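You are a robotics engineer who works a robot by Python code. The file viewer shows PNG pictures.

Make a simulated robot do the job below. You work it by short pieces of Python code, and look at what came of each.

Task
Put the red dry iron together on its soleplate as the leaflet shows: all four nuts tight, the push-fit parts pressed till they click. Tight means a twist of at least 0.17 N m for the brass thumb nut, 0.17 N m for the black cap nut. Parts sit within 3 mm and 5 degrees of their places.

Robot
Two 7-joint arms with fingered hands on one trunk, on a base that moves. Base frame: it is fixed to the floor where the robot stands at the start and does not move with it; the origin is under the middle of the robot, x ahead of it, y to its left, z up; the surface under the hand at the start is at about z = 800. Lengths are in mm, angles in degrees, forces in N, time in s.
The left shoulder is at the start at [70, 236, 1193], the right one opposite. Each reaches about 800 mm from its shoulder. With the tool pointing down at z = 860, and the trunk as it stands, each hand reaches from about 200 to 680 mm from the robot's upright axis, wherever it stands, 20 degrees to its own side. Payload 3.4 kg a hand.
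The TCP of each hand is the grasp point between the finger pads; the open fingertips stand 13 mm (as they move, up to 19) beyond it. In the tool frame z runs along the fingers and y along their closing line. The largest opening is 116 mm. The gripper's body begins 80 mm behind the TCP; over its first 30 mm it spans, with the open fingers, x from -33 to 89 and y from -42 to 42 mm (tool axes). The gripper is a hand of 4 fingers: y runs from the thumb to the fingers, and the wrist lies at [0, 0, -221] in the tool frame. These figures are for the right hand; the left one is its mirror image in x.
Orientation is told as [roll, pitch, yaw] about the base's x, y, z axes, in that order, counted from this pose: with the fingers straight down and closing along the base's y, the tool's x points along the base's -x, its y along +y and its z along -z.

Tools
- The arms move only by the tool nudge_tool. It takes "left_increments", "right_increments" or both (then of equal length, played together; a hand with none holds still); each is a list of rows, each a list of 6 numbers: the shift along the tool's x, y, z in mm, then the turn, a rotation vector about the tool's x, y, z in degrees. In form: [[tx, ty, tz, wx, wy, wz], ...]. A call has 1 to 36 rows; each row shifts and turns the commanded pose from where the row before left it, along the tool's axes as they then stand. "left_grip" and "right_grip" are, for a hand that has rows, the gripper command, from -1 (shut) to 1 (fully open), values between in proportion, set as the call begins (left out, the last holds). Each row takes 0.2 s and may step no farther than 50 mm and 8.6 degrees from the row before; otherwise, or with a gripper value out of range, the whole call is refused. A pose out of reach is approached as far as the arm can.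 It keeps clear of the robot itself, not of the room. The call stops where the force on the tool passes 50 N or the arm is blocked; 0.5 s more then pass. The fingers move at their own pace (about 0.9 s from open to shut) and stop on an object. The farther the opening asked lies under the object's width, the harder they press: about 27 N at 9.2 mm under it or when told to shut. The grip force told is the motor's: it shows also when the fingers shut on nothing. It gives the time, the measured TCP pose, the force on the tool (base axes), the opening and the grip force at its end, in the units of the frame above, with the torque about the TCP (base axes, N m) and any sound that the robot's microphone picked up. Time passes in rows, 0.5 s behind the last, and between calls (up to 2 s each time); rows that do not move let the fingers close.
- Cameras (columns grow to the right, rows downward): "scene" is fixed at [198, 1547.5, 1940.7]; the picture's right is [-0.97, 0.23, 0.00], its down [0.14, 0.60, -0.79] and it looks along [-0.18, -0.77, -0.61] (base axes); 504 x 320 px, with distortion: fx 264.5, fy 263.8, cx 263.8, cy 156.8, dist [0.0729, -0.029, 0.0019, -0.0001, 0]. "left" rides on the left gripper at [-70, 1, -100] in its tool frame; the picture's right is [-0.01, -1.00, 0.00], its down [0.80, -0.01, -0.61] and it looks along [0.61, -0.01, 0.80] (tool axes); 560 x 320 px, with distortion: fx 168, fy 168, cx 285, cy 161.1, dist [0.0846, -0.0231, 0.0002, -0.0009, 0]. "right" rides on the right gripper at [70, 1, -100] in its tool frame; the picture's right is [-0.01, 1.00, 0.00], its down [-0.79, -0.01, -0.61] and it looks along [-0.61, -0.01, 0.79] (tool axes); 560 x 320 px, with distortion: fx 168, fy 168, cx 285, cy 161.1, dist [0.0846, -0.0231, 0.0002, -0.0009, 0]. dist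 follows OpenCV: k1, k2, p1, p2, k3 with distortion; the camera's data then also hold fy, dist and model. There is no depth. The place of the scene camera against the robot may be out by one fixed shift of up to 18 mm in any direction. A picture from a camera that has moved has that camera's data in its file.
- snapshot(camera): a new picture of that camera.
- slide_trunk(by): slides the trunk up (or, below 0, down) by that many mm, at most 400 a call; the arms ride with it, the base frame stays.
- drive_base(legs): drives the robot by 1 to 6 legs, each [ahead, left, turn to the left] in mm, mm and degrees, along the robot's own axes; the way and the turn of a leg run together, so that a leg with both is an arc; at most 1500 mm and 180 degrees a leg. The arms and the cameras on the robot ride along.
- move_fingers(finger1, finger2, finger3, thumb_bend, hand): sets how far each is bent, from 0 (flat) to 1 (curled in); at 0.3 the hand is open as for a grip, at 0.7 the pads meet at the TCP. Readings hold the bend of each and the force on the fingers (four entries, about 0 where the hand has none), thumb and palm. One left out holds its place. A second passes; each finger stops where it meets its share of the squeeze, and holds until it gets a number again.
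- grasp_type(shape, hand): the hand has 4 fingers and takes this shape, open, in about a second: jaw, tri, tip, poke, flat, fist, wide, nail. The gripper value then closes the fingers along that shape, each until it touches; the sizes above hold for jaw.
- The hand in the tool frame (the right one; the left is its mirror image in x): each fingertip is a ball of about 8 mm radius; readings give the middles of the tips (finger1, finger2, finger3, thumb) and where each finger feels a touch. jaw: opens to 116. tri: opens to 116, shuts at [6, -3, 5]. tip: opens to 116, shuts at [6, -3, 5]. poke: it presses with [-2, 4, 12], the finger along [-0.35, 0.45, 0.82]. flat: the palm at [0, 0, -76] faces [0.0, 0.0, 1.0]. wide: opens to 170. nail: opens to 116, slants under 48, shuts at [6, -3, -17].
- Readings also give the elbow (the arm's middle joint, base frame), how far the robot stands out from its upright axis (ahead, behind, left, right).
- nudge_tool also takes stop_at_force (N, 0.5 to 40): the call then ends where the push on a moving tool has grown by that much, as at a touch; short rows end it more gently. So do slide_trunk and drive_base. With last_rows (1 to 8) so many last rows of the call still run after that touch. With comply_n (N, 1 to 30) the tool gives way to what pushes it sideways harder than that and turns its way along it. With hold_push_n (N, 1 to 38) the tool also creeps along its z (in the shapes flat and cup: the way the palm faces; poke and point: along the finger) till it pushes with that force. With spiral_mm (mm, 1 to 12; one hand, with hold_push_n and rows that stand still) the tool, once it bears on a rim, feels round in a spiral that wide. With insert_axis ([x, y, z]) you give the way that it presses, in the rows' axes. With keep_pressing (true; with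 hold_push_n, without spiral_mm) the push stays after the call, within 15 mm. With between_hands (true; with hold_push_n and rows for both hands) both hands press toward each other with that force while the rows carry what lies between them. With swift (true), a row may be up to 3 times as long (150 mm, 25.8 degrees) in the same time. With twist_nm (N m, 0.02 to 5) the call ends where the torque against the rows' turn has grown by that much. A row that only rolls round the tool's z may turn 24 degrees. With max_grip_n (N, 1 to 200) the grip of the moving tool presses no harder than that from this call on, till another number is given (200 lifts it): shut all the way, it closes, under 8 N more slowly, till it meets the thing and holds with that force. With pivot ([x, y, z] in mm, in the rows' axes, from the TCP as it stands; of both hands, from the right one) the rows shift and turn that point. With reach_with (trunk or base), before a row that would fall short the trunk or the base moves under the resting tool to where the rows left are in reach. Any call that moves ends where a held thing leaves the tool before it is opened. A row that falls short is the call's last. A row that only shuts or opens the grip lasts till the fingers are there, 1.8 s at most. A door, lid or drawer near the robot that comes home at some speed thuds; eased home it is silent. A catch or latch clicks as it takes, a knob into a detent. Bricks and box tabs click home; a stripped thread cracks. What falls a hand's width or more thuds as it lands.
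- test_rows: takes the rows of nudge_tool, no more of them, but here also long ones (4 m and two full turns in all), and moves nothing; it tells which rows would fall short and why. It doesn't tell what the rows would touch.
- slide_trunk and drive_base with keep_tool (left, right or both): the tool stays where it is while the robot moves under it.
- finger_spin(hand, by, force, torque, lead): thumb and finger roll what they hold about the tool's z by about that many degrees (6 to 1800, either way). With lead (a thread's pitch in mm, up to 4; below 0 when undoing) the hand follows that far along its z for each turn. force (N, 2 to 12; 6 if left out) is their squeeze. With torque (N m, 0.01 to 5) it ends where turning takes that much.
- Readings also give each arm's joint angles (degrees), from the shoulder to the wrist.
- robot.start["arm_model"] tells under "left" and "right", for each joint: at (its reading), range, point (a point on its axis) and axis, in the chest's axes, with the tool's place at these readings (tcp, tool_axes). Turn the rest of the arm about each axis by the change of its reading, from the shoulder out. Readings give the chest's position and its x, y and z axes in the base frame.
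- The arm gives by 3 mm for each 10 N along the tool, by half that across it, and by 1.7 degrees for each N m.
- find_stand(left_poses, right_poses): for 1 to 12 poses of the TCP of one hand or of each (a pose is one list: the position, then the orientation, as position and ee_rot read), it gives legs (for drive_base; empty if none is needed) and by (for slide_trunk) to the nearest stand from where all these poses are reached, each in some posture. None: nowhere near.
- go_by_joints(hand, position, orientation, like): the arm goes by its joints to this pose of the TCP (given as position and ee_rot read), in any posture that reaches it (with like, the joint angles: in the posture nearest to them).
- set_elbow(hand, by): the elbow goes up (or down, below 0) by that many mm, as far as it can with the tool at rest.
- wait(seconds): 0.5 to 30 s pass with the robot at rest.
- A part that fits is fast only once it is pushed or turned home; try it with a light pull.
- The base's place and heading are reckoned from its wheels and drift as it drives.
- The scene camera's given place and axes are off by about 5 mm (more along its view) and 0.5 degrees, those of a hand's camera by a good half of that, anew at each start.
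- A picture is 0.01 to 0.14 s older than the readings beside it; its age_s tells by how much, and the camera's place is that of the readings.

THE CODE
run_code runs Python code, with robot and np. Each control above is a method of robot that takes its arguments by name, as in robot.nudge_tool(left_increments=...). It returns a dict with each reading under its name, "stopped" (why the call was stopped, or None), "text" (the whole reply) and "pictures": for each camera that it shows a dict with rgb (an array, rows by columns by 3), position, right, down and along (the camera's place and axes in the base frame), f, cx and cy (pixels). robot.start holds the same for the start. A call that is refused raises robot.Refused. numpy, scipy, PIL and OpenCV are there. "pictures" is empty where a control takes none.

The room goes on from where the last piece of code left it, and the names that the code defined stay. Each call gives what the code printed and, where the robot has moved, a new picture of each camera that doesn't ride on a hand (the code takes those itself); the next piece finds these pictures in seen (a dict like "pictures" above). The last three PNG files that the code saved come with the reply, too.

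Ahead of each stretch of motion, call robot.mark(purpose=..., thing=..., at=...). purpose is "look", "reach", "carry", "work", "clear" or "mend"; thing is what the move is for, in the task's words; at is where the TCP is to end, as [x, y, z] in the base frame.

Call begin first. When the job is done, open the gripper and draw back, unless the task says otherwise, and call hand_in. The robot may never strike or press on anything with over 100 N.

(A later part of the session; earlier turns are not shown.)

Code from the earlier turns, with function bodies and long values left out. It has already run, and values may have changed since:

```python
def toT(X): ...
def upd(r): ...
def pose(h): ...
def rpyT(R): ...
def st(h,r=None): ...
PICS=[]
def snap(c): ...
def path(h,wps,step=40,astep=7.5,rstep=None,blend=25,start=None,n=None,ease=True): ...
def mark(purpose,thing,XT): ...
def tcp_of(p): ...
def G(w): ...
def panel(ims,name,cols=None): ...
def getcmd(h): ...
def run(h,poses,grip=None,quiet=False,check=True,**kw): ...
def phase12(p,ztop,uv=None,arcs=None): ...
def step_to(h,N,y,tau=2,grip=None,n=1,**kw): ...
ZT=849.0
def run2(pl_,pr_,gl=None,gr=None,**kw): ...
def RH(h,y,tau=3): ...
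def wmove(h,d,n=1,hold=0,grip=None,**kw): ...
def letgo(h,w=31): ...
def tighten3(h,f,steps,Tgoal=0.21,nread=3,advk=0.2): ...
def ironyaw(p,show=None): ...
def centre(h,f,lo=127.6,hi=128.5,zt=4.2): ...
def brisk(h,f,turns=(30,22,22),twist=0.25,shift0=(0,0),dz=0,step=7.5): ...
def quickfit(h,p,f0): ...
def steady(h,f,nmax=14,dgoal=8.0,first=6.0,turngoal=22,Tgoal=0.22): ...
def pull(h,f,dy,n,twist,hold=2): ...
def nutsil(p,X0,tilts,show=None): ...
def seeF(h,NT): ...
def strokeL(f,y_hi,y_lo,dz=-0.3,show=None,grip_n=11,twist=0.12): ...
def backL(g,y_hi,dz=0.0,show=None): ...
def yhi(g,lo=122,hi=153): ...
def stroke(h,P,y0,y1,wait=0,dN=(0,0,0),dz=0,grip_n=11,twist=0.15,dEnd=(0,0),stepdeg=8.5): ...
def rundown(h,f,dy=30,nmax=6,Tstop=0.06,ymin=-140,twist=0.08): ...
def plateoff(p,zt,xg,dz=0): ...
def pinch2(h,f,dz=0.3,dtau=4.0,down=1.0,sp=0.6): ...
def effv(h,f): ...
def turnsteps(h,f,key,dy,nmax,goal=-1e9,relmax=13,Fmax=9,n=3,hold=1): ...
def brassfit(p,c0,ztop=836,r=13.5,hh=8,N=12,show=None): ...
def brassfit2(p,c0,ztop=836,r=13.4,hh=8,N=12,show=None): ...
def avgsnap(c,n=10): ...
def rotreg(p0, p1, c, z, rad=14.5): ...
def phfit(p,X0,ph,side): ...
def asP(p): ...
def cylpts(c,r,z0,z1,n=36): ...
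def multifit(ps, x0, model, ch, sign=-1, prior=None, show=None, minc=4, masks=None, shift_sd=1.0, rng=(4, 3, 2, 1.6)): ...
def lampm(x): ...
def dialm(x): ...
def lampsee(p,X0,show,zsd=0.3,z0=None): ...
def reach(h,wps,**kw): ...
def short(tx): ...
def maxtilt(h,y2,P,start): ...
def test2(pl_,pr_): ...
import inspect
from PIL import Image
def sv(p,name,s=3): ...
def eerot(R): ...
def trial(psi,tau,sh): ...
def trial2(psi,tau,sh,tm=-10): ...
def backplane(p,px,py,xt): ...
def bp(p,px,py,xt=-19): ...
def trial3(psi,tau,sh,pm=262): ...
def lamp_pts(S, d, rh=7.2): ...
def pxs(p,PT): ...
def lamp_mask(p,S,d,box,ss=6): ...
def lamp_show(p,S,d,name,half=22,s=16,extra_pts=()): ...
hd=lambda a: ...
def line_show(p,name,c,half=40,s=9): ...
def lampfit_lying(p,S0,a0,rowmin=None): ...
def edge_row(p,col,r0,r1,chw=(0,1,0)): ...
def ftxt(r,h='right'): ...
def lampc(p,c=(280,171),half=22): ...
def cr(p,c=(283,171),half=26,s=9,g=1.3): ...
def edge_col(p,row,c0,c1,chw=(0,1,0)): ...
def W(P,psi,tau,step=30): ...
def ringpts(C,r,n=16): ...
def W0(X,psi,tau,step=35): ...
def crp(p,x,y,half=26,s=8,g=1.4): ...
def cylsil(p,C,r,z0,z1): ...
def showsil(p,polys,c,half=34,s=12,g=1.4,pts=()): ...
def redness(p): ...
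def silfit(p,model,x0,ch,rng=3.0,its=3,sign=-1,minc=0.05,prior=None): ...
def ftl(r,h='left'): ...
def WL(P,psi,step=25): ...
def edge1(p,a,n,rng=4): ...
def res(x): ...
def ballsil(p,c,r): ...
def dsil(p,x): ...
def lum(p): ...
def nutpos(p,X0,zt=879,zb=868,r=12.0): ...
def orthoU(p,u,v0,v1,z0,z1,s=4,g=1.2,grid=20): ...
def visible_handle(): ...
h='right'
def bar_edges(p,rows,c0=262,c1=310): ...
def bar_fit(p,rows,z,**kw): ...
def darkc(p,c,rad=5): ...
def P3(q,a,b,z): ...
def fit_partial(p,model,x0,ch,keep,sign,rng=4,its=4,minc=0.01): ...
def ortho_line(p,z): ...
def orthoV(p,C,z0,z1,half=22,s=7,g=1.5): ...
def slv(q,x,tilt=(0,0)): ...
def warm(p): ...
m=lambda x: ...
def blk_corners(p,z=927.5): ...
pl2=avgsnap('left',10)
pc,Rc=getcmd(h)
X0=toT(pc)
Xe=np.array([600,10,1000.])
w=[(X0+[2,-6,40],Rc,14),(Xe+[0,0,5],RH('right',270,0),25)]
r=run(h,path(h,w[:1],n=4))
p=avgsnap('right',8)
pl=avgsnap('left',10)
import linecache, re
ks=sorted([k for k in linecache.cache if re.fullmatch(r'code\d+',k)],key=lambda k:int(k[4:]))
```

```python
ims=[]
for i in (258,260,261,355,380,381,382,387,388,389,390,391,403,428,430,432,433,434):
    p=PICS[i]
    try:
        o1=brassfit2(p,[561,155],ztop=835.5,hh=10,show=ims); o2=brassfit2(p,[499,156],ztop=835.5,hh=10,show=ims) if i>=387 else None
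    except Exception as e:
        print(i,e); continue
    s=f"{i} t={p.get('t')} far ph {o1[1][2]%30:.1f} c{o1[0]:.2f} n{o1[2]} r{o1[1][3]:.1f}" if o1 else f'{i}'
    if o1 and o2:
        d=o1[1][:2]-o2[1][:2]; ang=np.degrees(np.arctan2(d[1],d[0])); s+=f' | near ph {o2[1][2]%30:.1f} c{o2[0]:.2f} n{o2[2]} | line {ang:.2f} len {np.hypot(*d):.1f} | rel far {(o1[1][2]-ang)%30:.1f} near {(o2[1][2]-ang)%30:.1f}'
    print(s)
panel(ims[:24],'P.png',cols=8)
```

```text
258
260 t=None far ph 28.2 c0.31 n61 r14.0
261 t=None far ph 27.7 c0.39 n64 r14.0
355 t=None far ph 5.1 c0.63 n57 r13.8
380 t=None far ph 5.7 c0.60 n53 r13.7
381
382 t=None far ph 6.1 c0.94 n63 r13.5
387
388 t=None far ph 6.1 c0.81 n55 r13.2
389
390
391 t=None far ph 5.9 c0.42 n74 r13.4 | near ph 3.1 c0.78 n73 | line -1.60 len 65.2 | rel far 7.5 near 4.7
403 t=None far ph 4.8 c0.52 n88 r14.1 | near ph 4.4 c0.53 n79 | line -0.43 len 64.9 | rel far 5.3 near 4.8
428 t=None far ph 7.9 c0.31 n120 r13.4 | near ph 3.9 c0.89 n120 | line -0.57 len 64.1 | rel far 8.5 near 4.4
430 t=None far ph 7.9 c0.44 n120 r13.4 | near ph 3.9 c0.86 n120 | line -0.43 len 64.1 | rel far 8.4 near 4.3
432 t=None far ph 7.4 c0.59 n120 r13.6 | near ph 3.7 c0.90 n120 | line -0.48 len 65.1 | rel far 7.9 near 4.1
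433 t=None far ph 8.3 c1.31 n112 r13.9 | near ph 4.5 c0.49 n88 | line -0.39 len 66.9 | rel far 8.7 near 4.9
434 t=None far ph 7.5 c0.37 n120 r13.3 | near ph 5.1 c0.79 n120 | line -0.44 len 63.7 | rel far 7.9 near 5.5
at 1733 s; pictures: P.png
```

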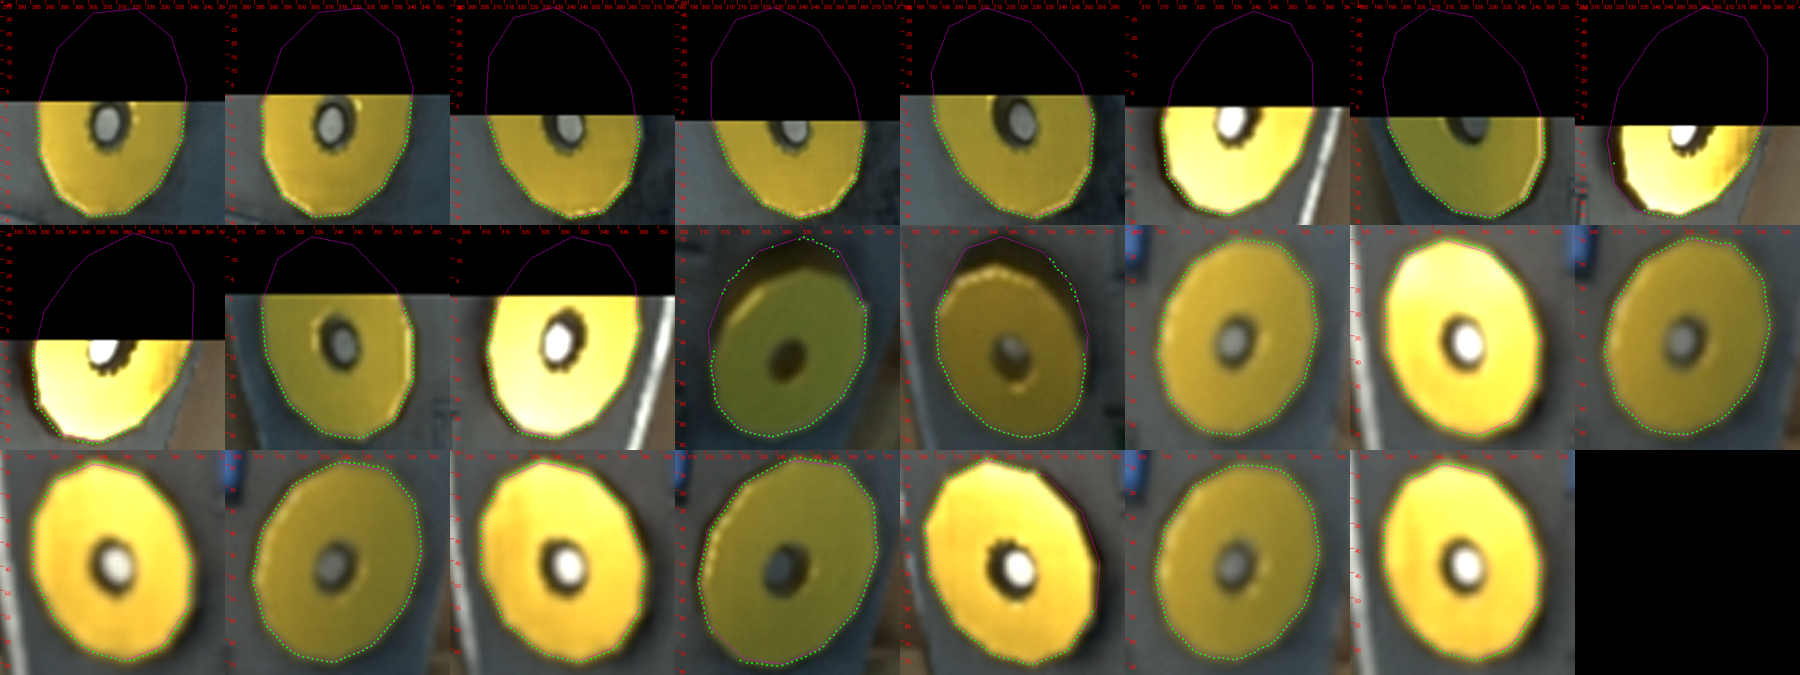

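```python
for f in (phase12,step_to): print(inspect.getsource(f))
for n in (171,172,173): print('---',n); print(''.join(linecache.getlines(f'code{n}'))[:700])
print(ZT)
for i in range(215,260):
    p=PICS[i]
    if p.get('cam')!='right': continue
    try:
        t_,R_=tcp_of(p); ph=phase12(p,ZT,uv=p['uvn']) if 'uvn' in p else None
        print(i,np.round(toT(t_),0),round(float(rpyT(R_)[2]),1),None if ph is None else [round(float(x),1) for x in ph])
    except Exception as e: print(i,'err',e)
```

```text
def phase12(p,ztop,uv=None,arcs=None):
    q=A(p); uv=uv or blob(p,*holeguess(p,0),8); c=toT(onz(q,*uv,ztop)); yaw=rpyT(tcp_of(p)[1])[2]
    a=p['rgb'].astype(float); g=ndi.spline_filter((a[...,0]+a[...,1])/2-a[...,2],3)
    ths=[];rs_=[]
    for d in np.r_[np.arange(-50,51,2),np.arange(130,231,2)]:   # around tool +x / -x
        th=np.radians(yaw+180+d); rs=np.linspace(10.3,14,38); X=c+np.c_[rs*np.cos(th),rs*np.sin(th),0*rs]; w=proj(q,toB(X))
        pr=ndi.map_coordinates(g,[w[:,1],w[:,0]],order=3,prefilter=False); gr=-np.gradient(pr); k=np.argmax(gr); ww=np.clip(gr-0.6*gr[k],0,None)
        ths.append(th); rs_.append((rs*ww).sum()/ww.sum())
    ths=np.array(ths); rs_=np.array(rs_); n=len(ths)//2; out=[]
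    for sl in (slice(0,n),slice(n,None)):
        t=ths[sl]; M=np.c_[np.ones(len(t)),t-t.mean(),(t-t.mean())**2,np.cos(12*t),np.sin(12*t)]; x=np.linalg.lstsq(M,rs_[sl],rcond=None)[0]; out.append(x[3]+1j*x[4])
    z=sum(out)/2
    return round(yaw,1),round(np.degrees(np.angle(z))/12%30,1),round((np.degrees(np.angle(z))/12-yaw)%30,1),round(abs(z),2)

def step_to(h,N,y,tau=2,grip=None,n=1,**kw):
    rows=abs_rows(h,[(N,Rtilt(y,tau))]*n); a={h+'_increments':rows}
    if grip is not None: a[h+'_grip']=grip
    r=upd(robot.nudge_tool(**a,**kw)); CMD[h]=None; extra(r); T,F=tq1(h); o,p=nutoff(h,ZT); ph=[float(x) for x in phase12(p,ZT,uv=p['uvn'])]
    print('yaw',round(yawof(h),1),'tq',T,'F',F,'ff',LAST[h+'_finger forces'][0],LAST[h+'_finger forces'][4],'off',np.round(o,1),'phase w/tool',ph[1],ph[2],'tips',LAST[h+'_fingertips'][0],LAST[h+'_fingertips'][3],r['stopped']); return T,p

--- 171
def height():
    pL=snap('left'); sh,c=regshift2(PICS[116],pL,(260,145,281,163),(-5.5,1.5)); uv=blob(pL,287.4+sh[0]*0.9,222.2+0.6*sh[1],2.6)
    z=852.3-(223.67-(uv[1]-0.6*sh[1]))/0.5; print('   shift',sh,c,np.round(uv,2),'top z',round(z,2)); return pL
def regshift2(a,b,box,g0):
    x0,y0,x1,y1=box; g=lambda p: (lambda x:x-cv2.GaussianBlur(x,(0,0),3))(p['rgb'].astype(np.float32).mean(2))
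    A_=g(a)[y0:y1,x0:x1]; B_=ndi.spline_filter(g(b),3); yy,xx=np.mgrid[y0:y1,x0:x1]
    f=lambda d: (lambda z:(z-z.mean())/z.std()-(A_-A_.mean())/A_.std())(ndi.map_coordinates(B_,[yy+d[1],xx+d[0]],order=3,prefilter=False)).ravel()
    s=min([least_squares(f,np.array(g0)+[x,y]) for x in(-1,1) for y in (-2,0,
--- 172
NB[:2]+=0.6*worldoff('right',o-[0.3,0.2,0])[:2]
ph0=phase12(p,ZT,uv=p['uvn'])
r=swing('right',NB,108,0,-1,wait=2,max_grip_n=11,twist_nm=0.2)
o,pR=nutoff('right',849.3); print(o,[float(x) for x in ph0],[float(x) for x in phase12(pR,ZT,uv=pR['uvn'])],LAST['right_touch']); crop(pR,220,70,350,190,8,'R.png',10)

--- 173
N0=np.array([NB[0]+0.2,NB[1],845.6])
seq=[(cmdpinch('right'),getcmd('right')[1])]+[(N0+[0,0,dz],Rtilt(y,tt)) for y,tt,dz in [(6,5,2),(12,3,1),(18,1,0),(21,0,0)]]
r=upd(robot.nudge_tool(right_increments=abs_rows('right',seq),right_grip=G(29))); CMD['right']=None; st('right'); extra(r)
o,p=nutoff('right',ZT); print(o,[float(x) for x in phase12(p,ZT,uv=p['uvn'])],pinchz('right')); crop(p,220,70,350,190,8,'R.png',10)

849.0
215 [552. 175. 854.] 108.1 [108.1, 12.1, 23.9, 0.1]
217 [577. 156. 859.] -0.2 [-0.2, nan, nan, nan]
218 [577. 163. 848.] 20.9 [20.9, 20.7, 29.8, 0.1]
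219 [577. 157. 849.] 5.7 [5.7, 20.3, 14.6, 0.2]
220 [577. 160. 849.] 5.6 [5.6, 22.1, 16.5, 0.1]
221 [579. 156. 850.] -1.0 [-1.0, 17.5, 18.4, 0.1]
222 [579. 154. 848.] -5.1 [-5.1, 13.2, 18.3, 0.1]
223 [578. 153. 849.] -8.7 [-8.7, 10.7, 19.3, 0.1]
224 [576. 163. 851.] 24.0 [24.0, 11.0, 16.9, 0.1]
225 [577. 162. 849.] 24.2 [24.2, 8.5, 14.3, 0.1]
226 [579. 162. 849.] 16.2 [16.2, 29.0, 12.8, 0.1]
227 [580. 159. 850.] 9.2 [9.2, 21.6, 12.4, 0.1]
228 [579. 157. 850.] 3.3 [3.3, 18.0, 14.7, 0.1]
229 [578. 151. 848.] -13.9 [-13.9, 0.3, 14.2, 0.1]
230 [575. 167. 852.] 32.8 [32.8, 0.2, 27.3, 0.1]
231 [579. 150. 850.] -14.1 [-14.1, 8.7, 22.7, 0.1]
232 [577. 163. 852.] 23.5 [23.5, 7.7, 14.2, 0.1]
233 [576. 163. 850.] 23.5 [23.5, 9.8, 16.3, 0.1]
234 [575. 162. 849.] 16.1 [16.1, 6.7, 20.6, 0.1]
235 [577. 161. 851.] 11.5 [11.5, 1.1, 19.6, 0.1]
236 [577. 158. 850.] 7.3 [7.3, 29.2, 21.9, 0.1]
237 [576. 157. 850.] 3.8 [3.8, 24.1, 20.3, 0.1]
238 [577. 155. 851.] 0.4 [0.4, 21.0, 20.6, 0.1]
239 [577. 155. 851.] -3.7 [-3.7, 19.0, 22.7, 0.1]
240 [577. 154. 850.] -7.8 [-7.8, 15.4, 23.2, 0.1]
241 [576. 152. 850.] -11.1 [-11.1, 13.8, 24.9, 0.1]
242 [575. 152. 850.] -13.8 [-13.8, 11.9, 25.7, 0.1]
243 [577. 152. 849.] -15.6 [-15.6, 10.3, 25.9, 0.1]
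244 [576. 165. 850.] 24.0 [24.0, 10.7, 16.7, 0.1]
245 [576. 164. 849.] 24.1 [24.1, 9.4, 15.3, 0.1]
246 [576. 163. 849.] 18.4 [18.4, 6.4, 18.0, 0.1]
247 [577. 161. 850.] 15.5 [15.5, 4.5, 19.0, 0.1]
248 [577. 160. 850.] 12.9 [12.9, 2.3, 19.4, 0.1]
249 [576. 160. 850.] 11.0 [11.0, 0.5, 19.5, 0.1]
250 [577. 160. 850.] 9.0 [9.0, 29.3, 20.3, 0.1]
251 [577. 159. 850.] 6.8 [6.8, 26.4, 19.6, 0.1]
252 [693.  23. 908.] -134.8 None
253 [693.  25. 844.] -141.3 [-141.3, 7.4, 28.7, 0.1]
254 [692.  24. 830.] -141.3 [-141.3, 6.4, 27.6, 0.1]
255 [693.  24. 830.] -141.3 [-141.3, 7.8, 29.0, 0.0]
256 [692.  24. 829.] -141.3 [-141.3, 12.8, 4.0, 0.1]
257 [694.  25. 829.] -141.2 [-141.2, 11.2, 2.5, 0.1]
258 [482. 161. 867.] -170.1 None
at 1733 s; pictures: none, as the robot has not moved
```

```python
for i in range(335,393):
    p=PICS[i]
    if p.get('cam')!='right': continue
    try:
        t_,R_=tcp_of(p); ph=phase12(p,ZT,uv=p['uvn']) if 'uvn' in p else None
        print(i,np.round(toT(t_),0),round(float(rpyT(R_)[2]),1),None if ph is None else [round(float(x),1) for x in ph[1:3]])
    except Exception as e: print(i,'err',e)
```

```text
337 [484. 169. 849.] 147.9 [28.9, 1.0]
338 [483. 153. 852.] -165.0 [6.4, 21.4]
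342 [483. 168. 851.] 148.0 [3.3, 5.3]
343 [482. 151. 850.] -165.1 [4.3, 19.4]
347 [483. 166. 850.] 148.2 [3.2, 5.1]
348 [483. 154. 850.] -165.9 [8.7, 24.7]
349 [483. 154. 850.] -165.9 [8.9, 24.9]
350 [483. 154. 850.] -165.9 None
351 [483. 154. 850.] -165.9 None
352 [483. 154. 850.] -165.9 None
353 [483. 156. 848.] 175.3 [9.2, 14.0]
354 [482. 162. 850.] 168.1 [21.6, 3.5]
355 [483. 163. 848.] 161.2 [14.5, 3.3]
356 [484. 163. 849.] 154.2 [8.8, 4.6]
357 [482. 151. 854.] -166.1 [10.9, 27.0]
361 [511. 172. 852.] 56.8 [19.5, 22.7]
362 [483. 151. 853.] -166.0 [16.7, 2.7]
366 [510. 171. 858.] 57.2 [nan, nan]
367 [481. 153. 851.] -166.1 [6.5, 22.6]
368 [481. 153. 851.] -166.1 None
369 [481. 153. 851.] -166.1 None
370 [481. 153. 851.] -166.1 None
374 [480. 157. 847.] 179.2 [24.9, 25.7]
375 [480. 158. 848.] 175.2 [nan, nan]
376 [482. 160. 847.] 171.2 [nan, nan]
377 [481. 161. 848.] 168.5 [nan, nan]
378 [482. 161. 849.] 165.3 [nan, nan]
379 [482. 162. 847.] 162.5 None
380 [481. 164. 847.] 159.4 None
381 [483. 164. 849.] 157.1 None
382 [482. 167. 848.] 153.4 None
383 [582.  25. 873.] 110.2 None
384 [579.  27. 830.] 111.4 None
385 [579.  27. 830.] 111.4 None
386 [578.  27. 869.] 111.4 None
387 [534. 233. 896.] 89.0 None
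388 [532. 233. 862.] 88.5 None
389 [533. 231. 854.] 88.6 None
390 [532. 230. 855.] 88.7 None
391 [533. 229. 904.] 88.6 None
392 [628. -25. 888.] 89.8 None
at 1733 s; pictures: none, as the robot has not moved
```

```python
pcr,Rcr=getcmd('right'); pcl,Rcl=getcmd('left')
XR=np.array([590,-20,1010.]); XL=np.array([610,420,1000.])
pr_=path('right',[(XR,RH('right',270,0),18)],n=9); pl_=path('left',[(XL,RH('left',55,12),18)],n=9)
print(test2(pl_,pr_))
mark('clear','red dry iron',XR)
r=run2(pl_,pr_,gl=1,gr=1); print(r.get('heard'))
r=robot.wait(seconds=1.0); upd(r); print(r.get('heard')); st('left',r); st('right',r)
pl=avgsnap('left',10); ps=snap('scene')
sv(pl,'l.png'); Image.fromarray(showsil(ps,[],(150,150),half=75,s=7,g=1.0)).save('s.png')
```

```text
every row is in reach
left t 1735.2 T [610.2 420.4 999.8] rpyT [-0.1 12.1 55.1] F [-0.9  1.   0.1] Tq [0.01, -0.03, -0.01] w 115.5 ff 0.0 [0.0, 0.1, 0.1, 0.0, 0.0, 0.0] q [66.0, 67.0, -73.0, 123.0, -89.0, 86.0, 19.0] stopped None
right t 1735.2 T [ 590.9  -18.8 1010.2] rpyT [ -0.2   0.  -89.9] F [-0.1 -1.1  0.3] Tq [-0.01, -0.01, -0.02] w 116.0 ff 0.1 [0.1, 0.0, 0.0, 0.0, 0.0, 0.0] q [62.0, 70.0, -67.0, 133.0, -100.0, 94.0, -119.0] stopped None
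None
None
left t 1736.2 T [610.3 420.3 999.9] rpyT [-0.2 12.1 55. ] F [-0.  -0.5  1.2] Tq [-0.02, -0.03, -0.01] w 115.5 ff 0.1 [0.1, 0.1, 0.0, 0.0, 0.0, 0.0] q [66.0, 67.0, -73.0, 123.0, -89.0, 86.0, 19.0] stopped None
right t 1736.2 T [ 590.9  -18.9 1010.1] rpyT [ -0.2  -0.2 -90. ] F [ 0.4 -0.3 -0.7] Tq [-0.02, -0.03, -0.01] w 116.0 ff 0.1 [0.1, 0.1, 0.1, 0.0, 0.1, 0.1] q [62.0, 70.0, -67.0, 133.0, -100.0, 94.0, -119.0] stopped None
at 1736 s; pictures: scene, l.png, s.png
```

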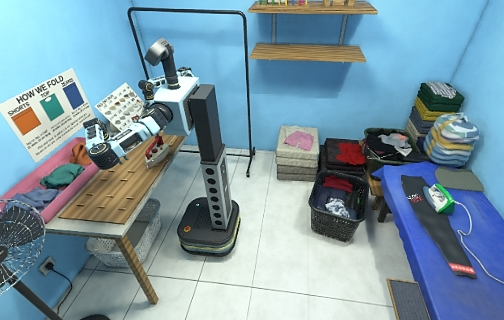

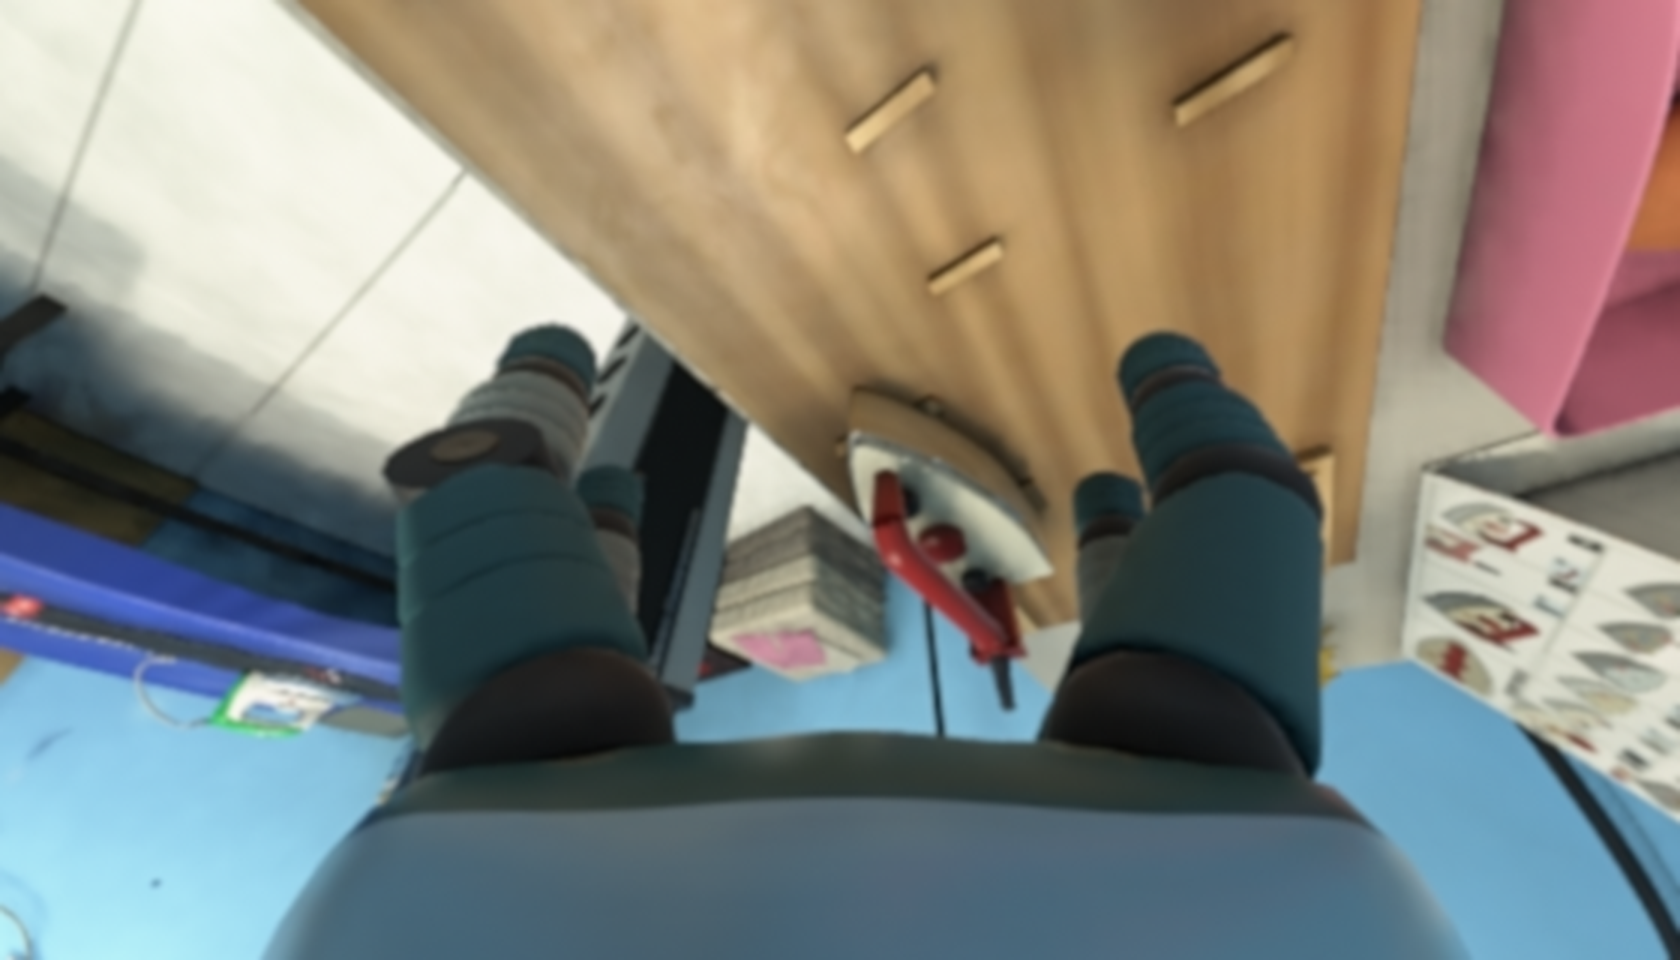

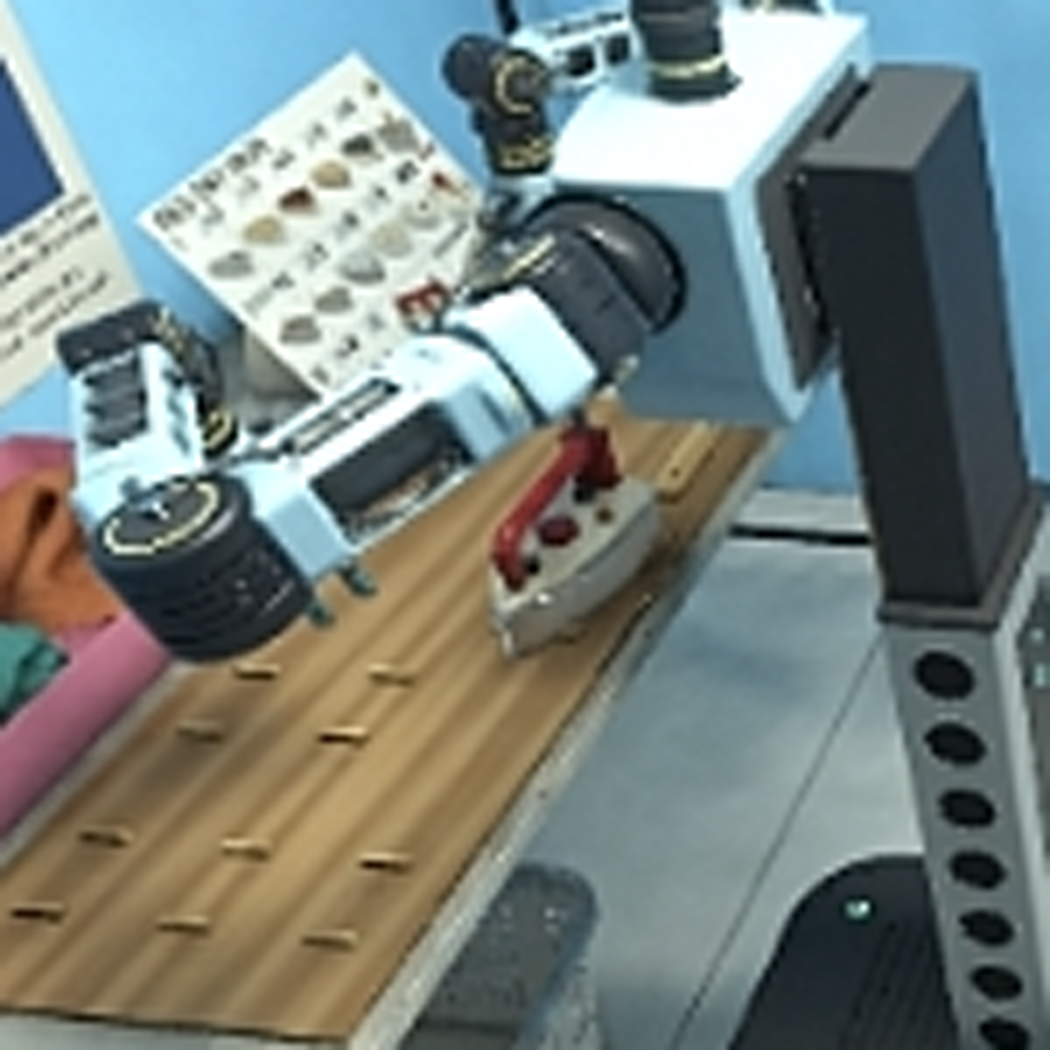

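Request:
hand_in()

```text
Handed in.
```

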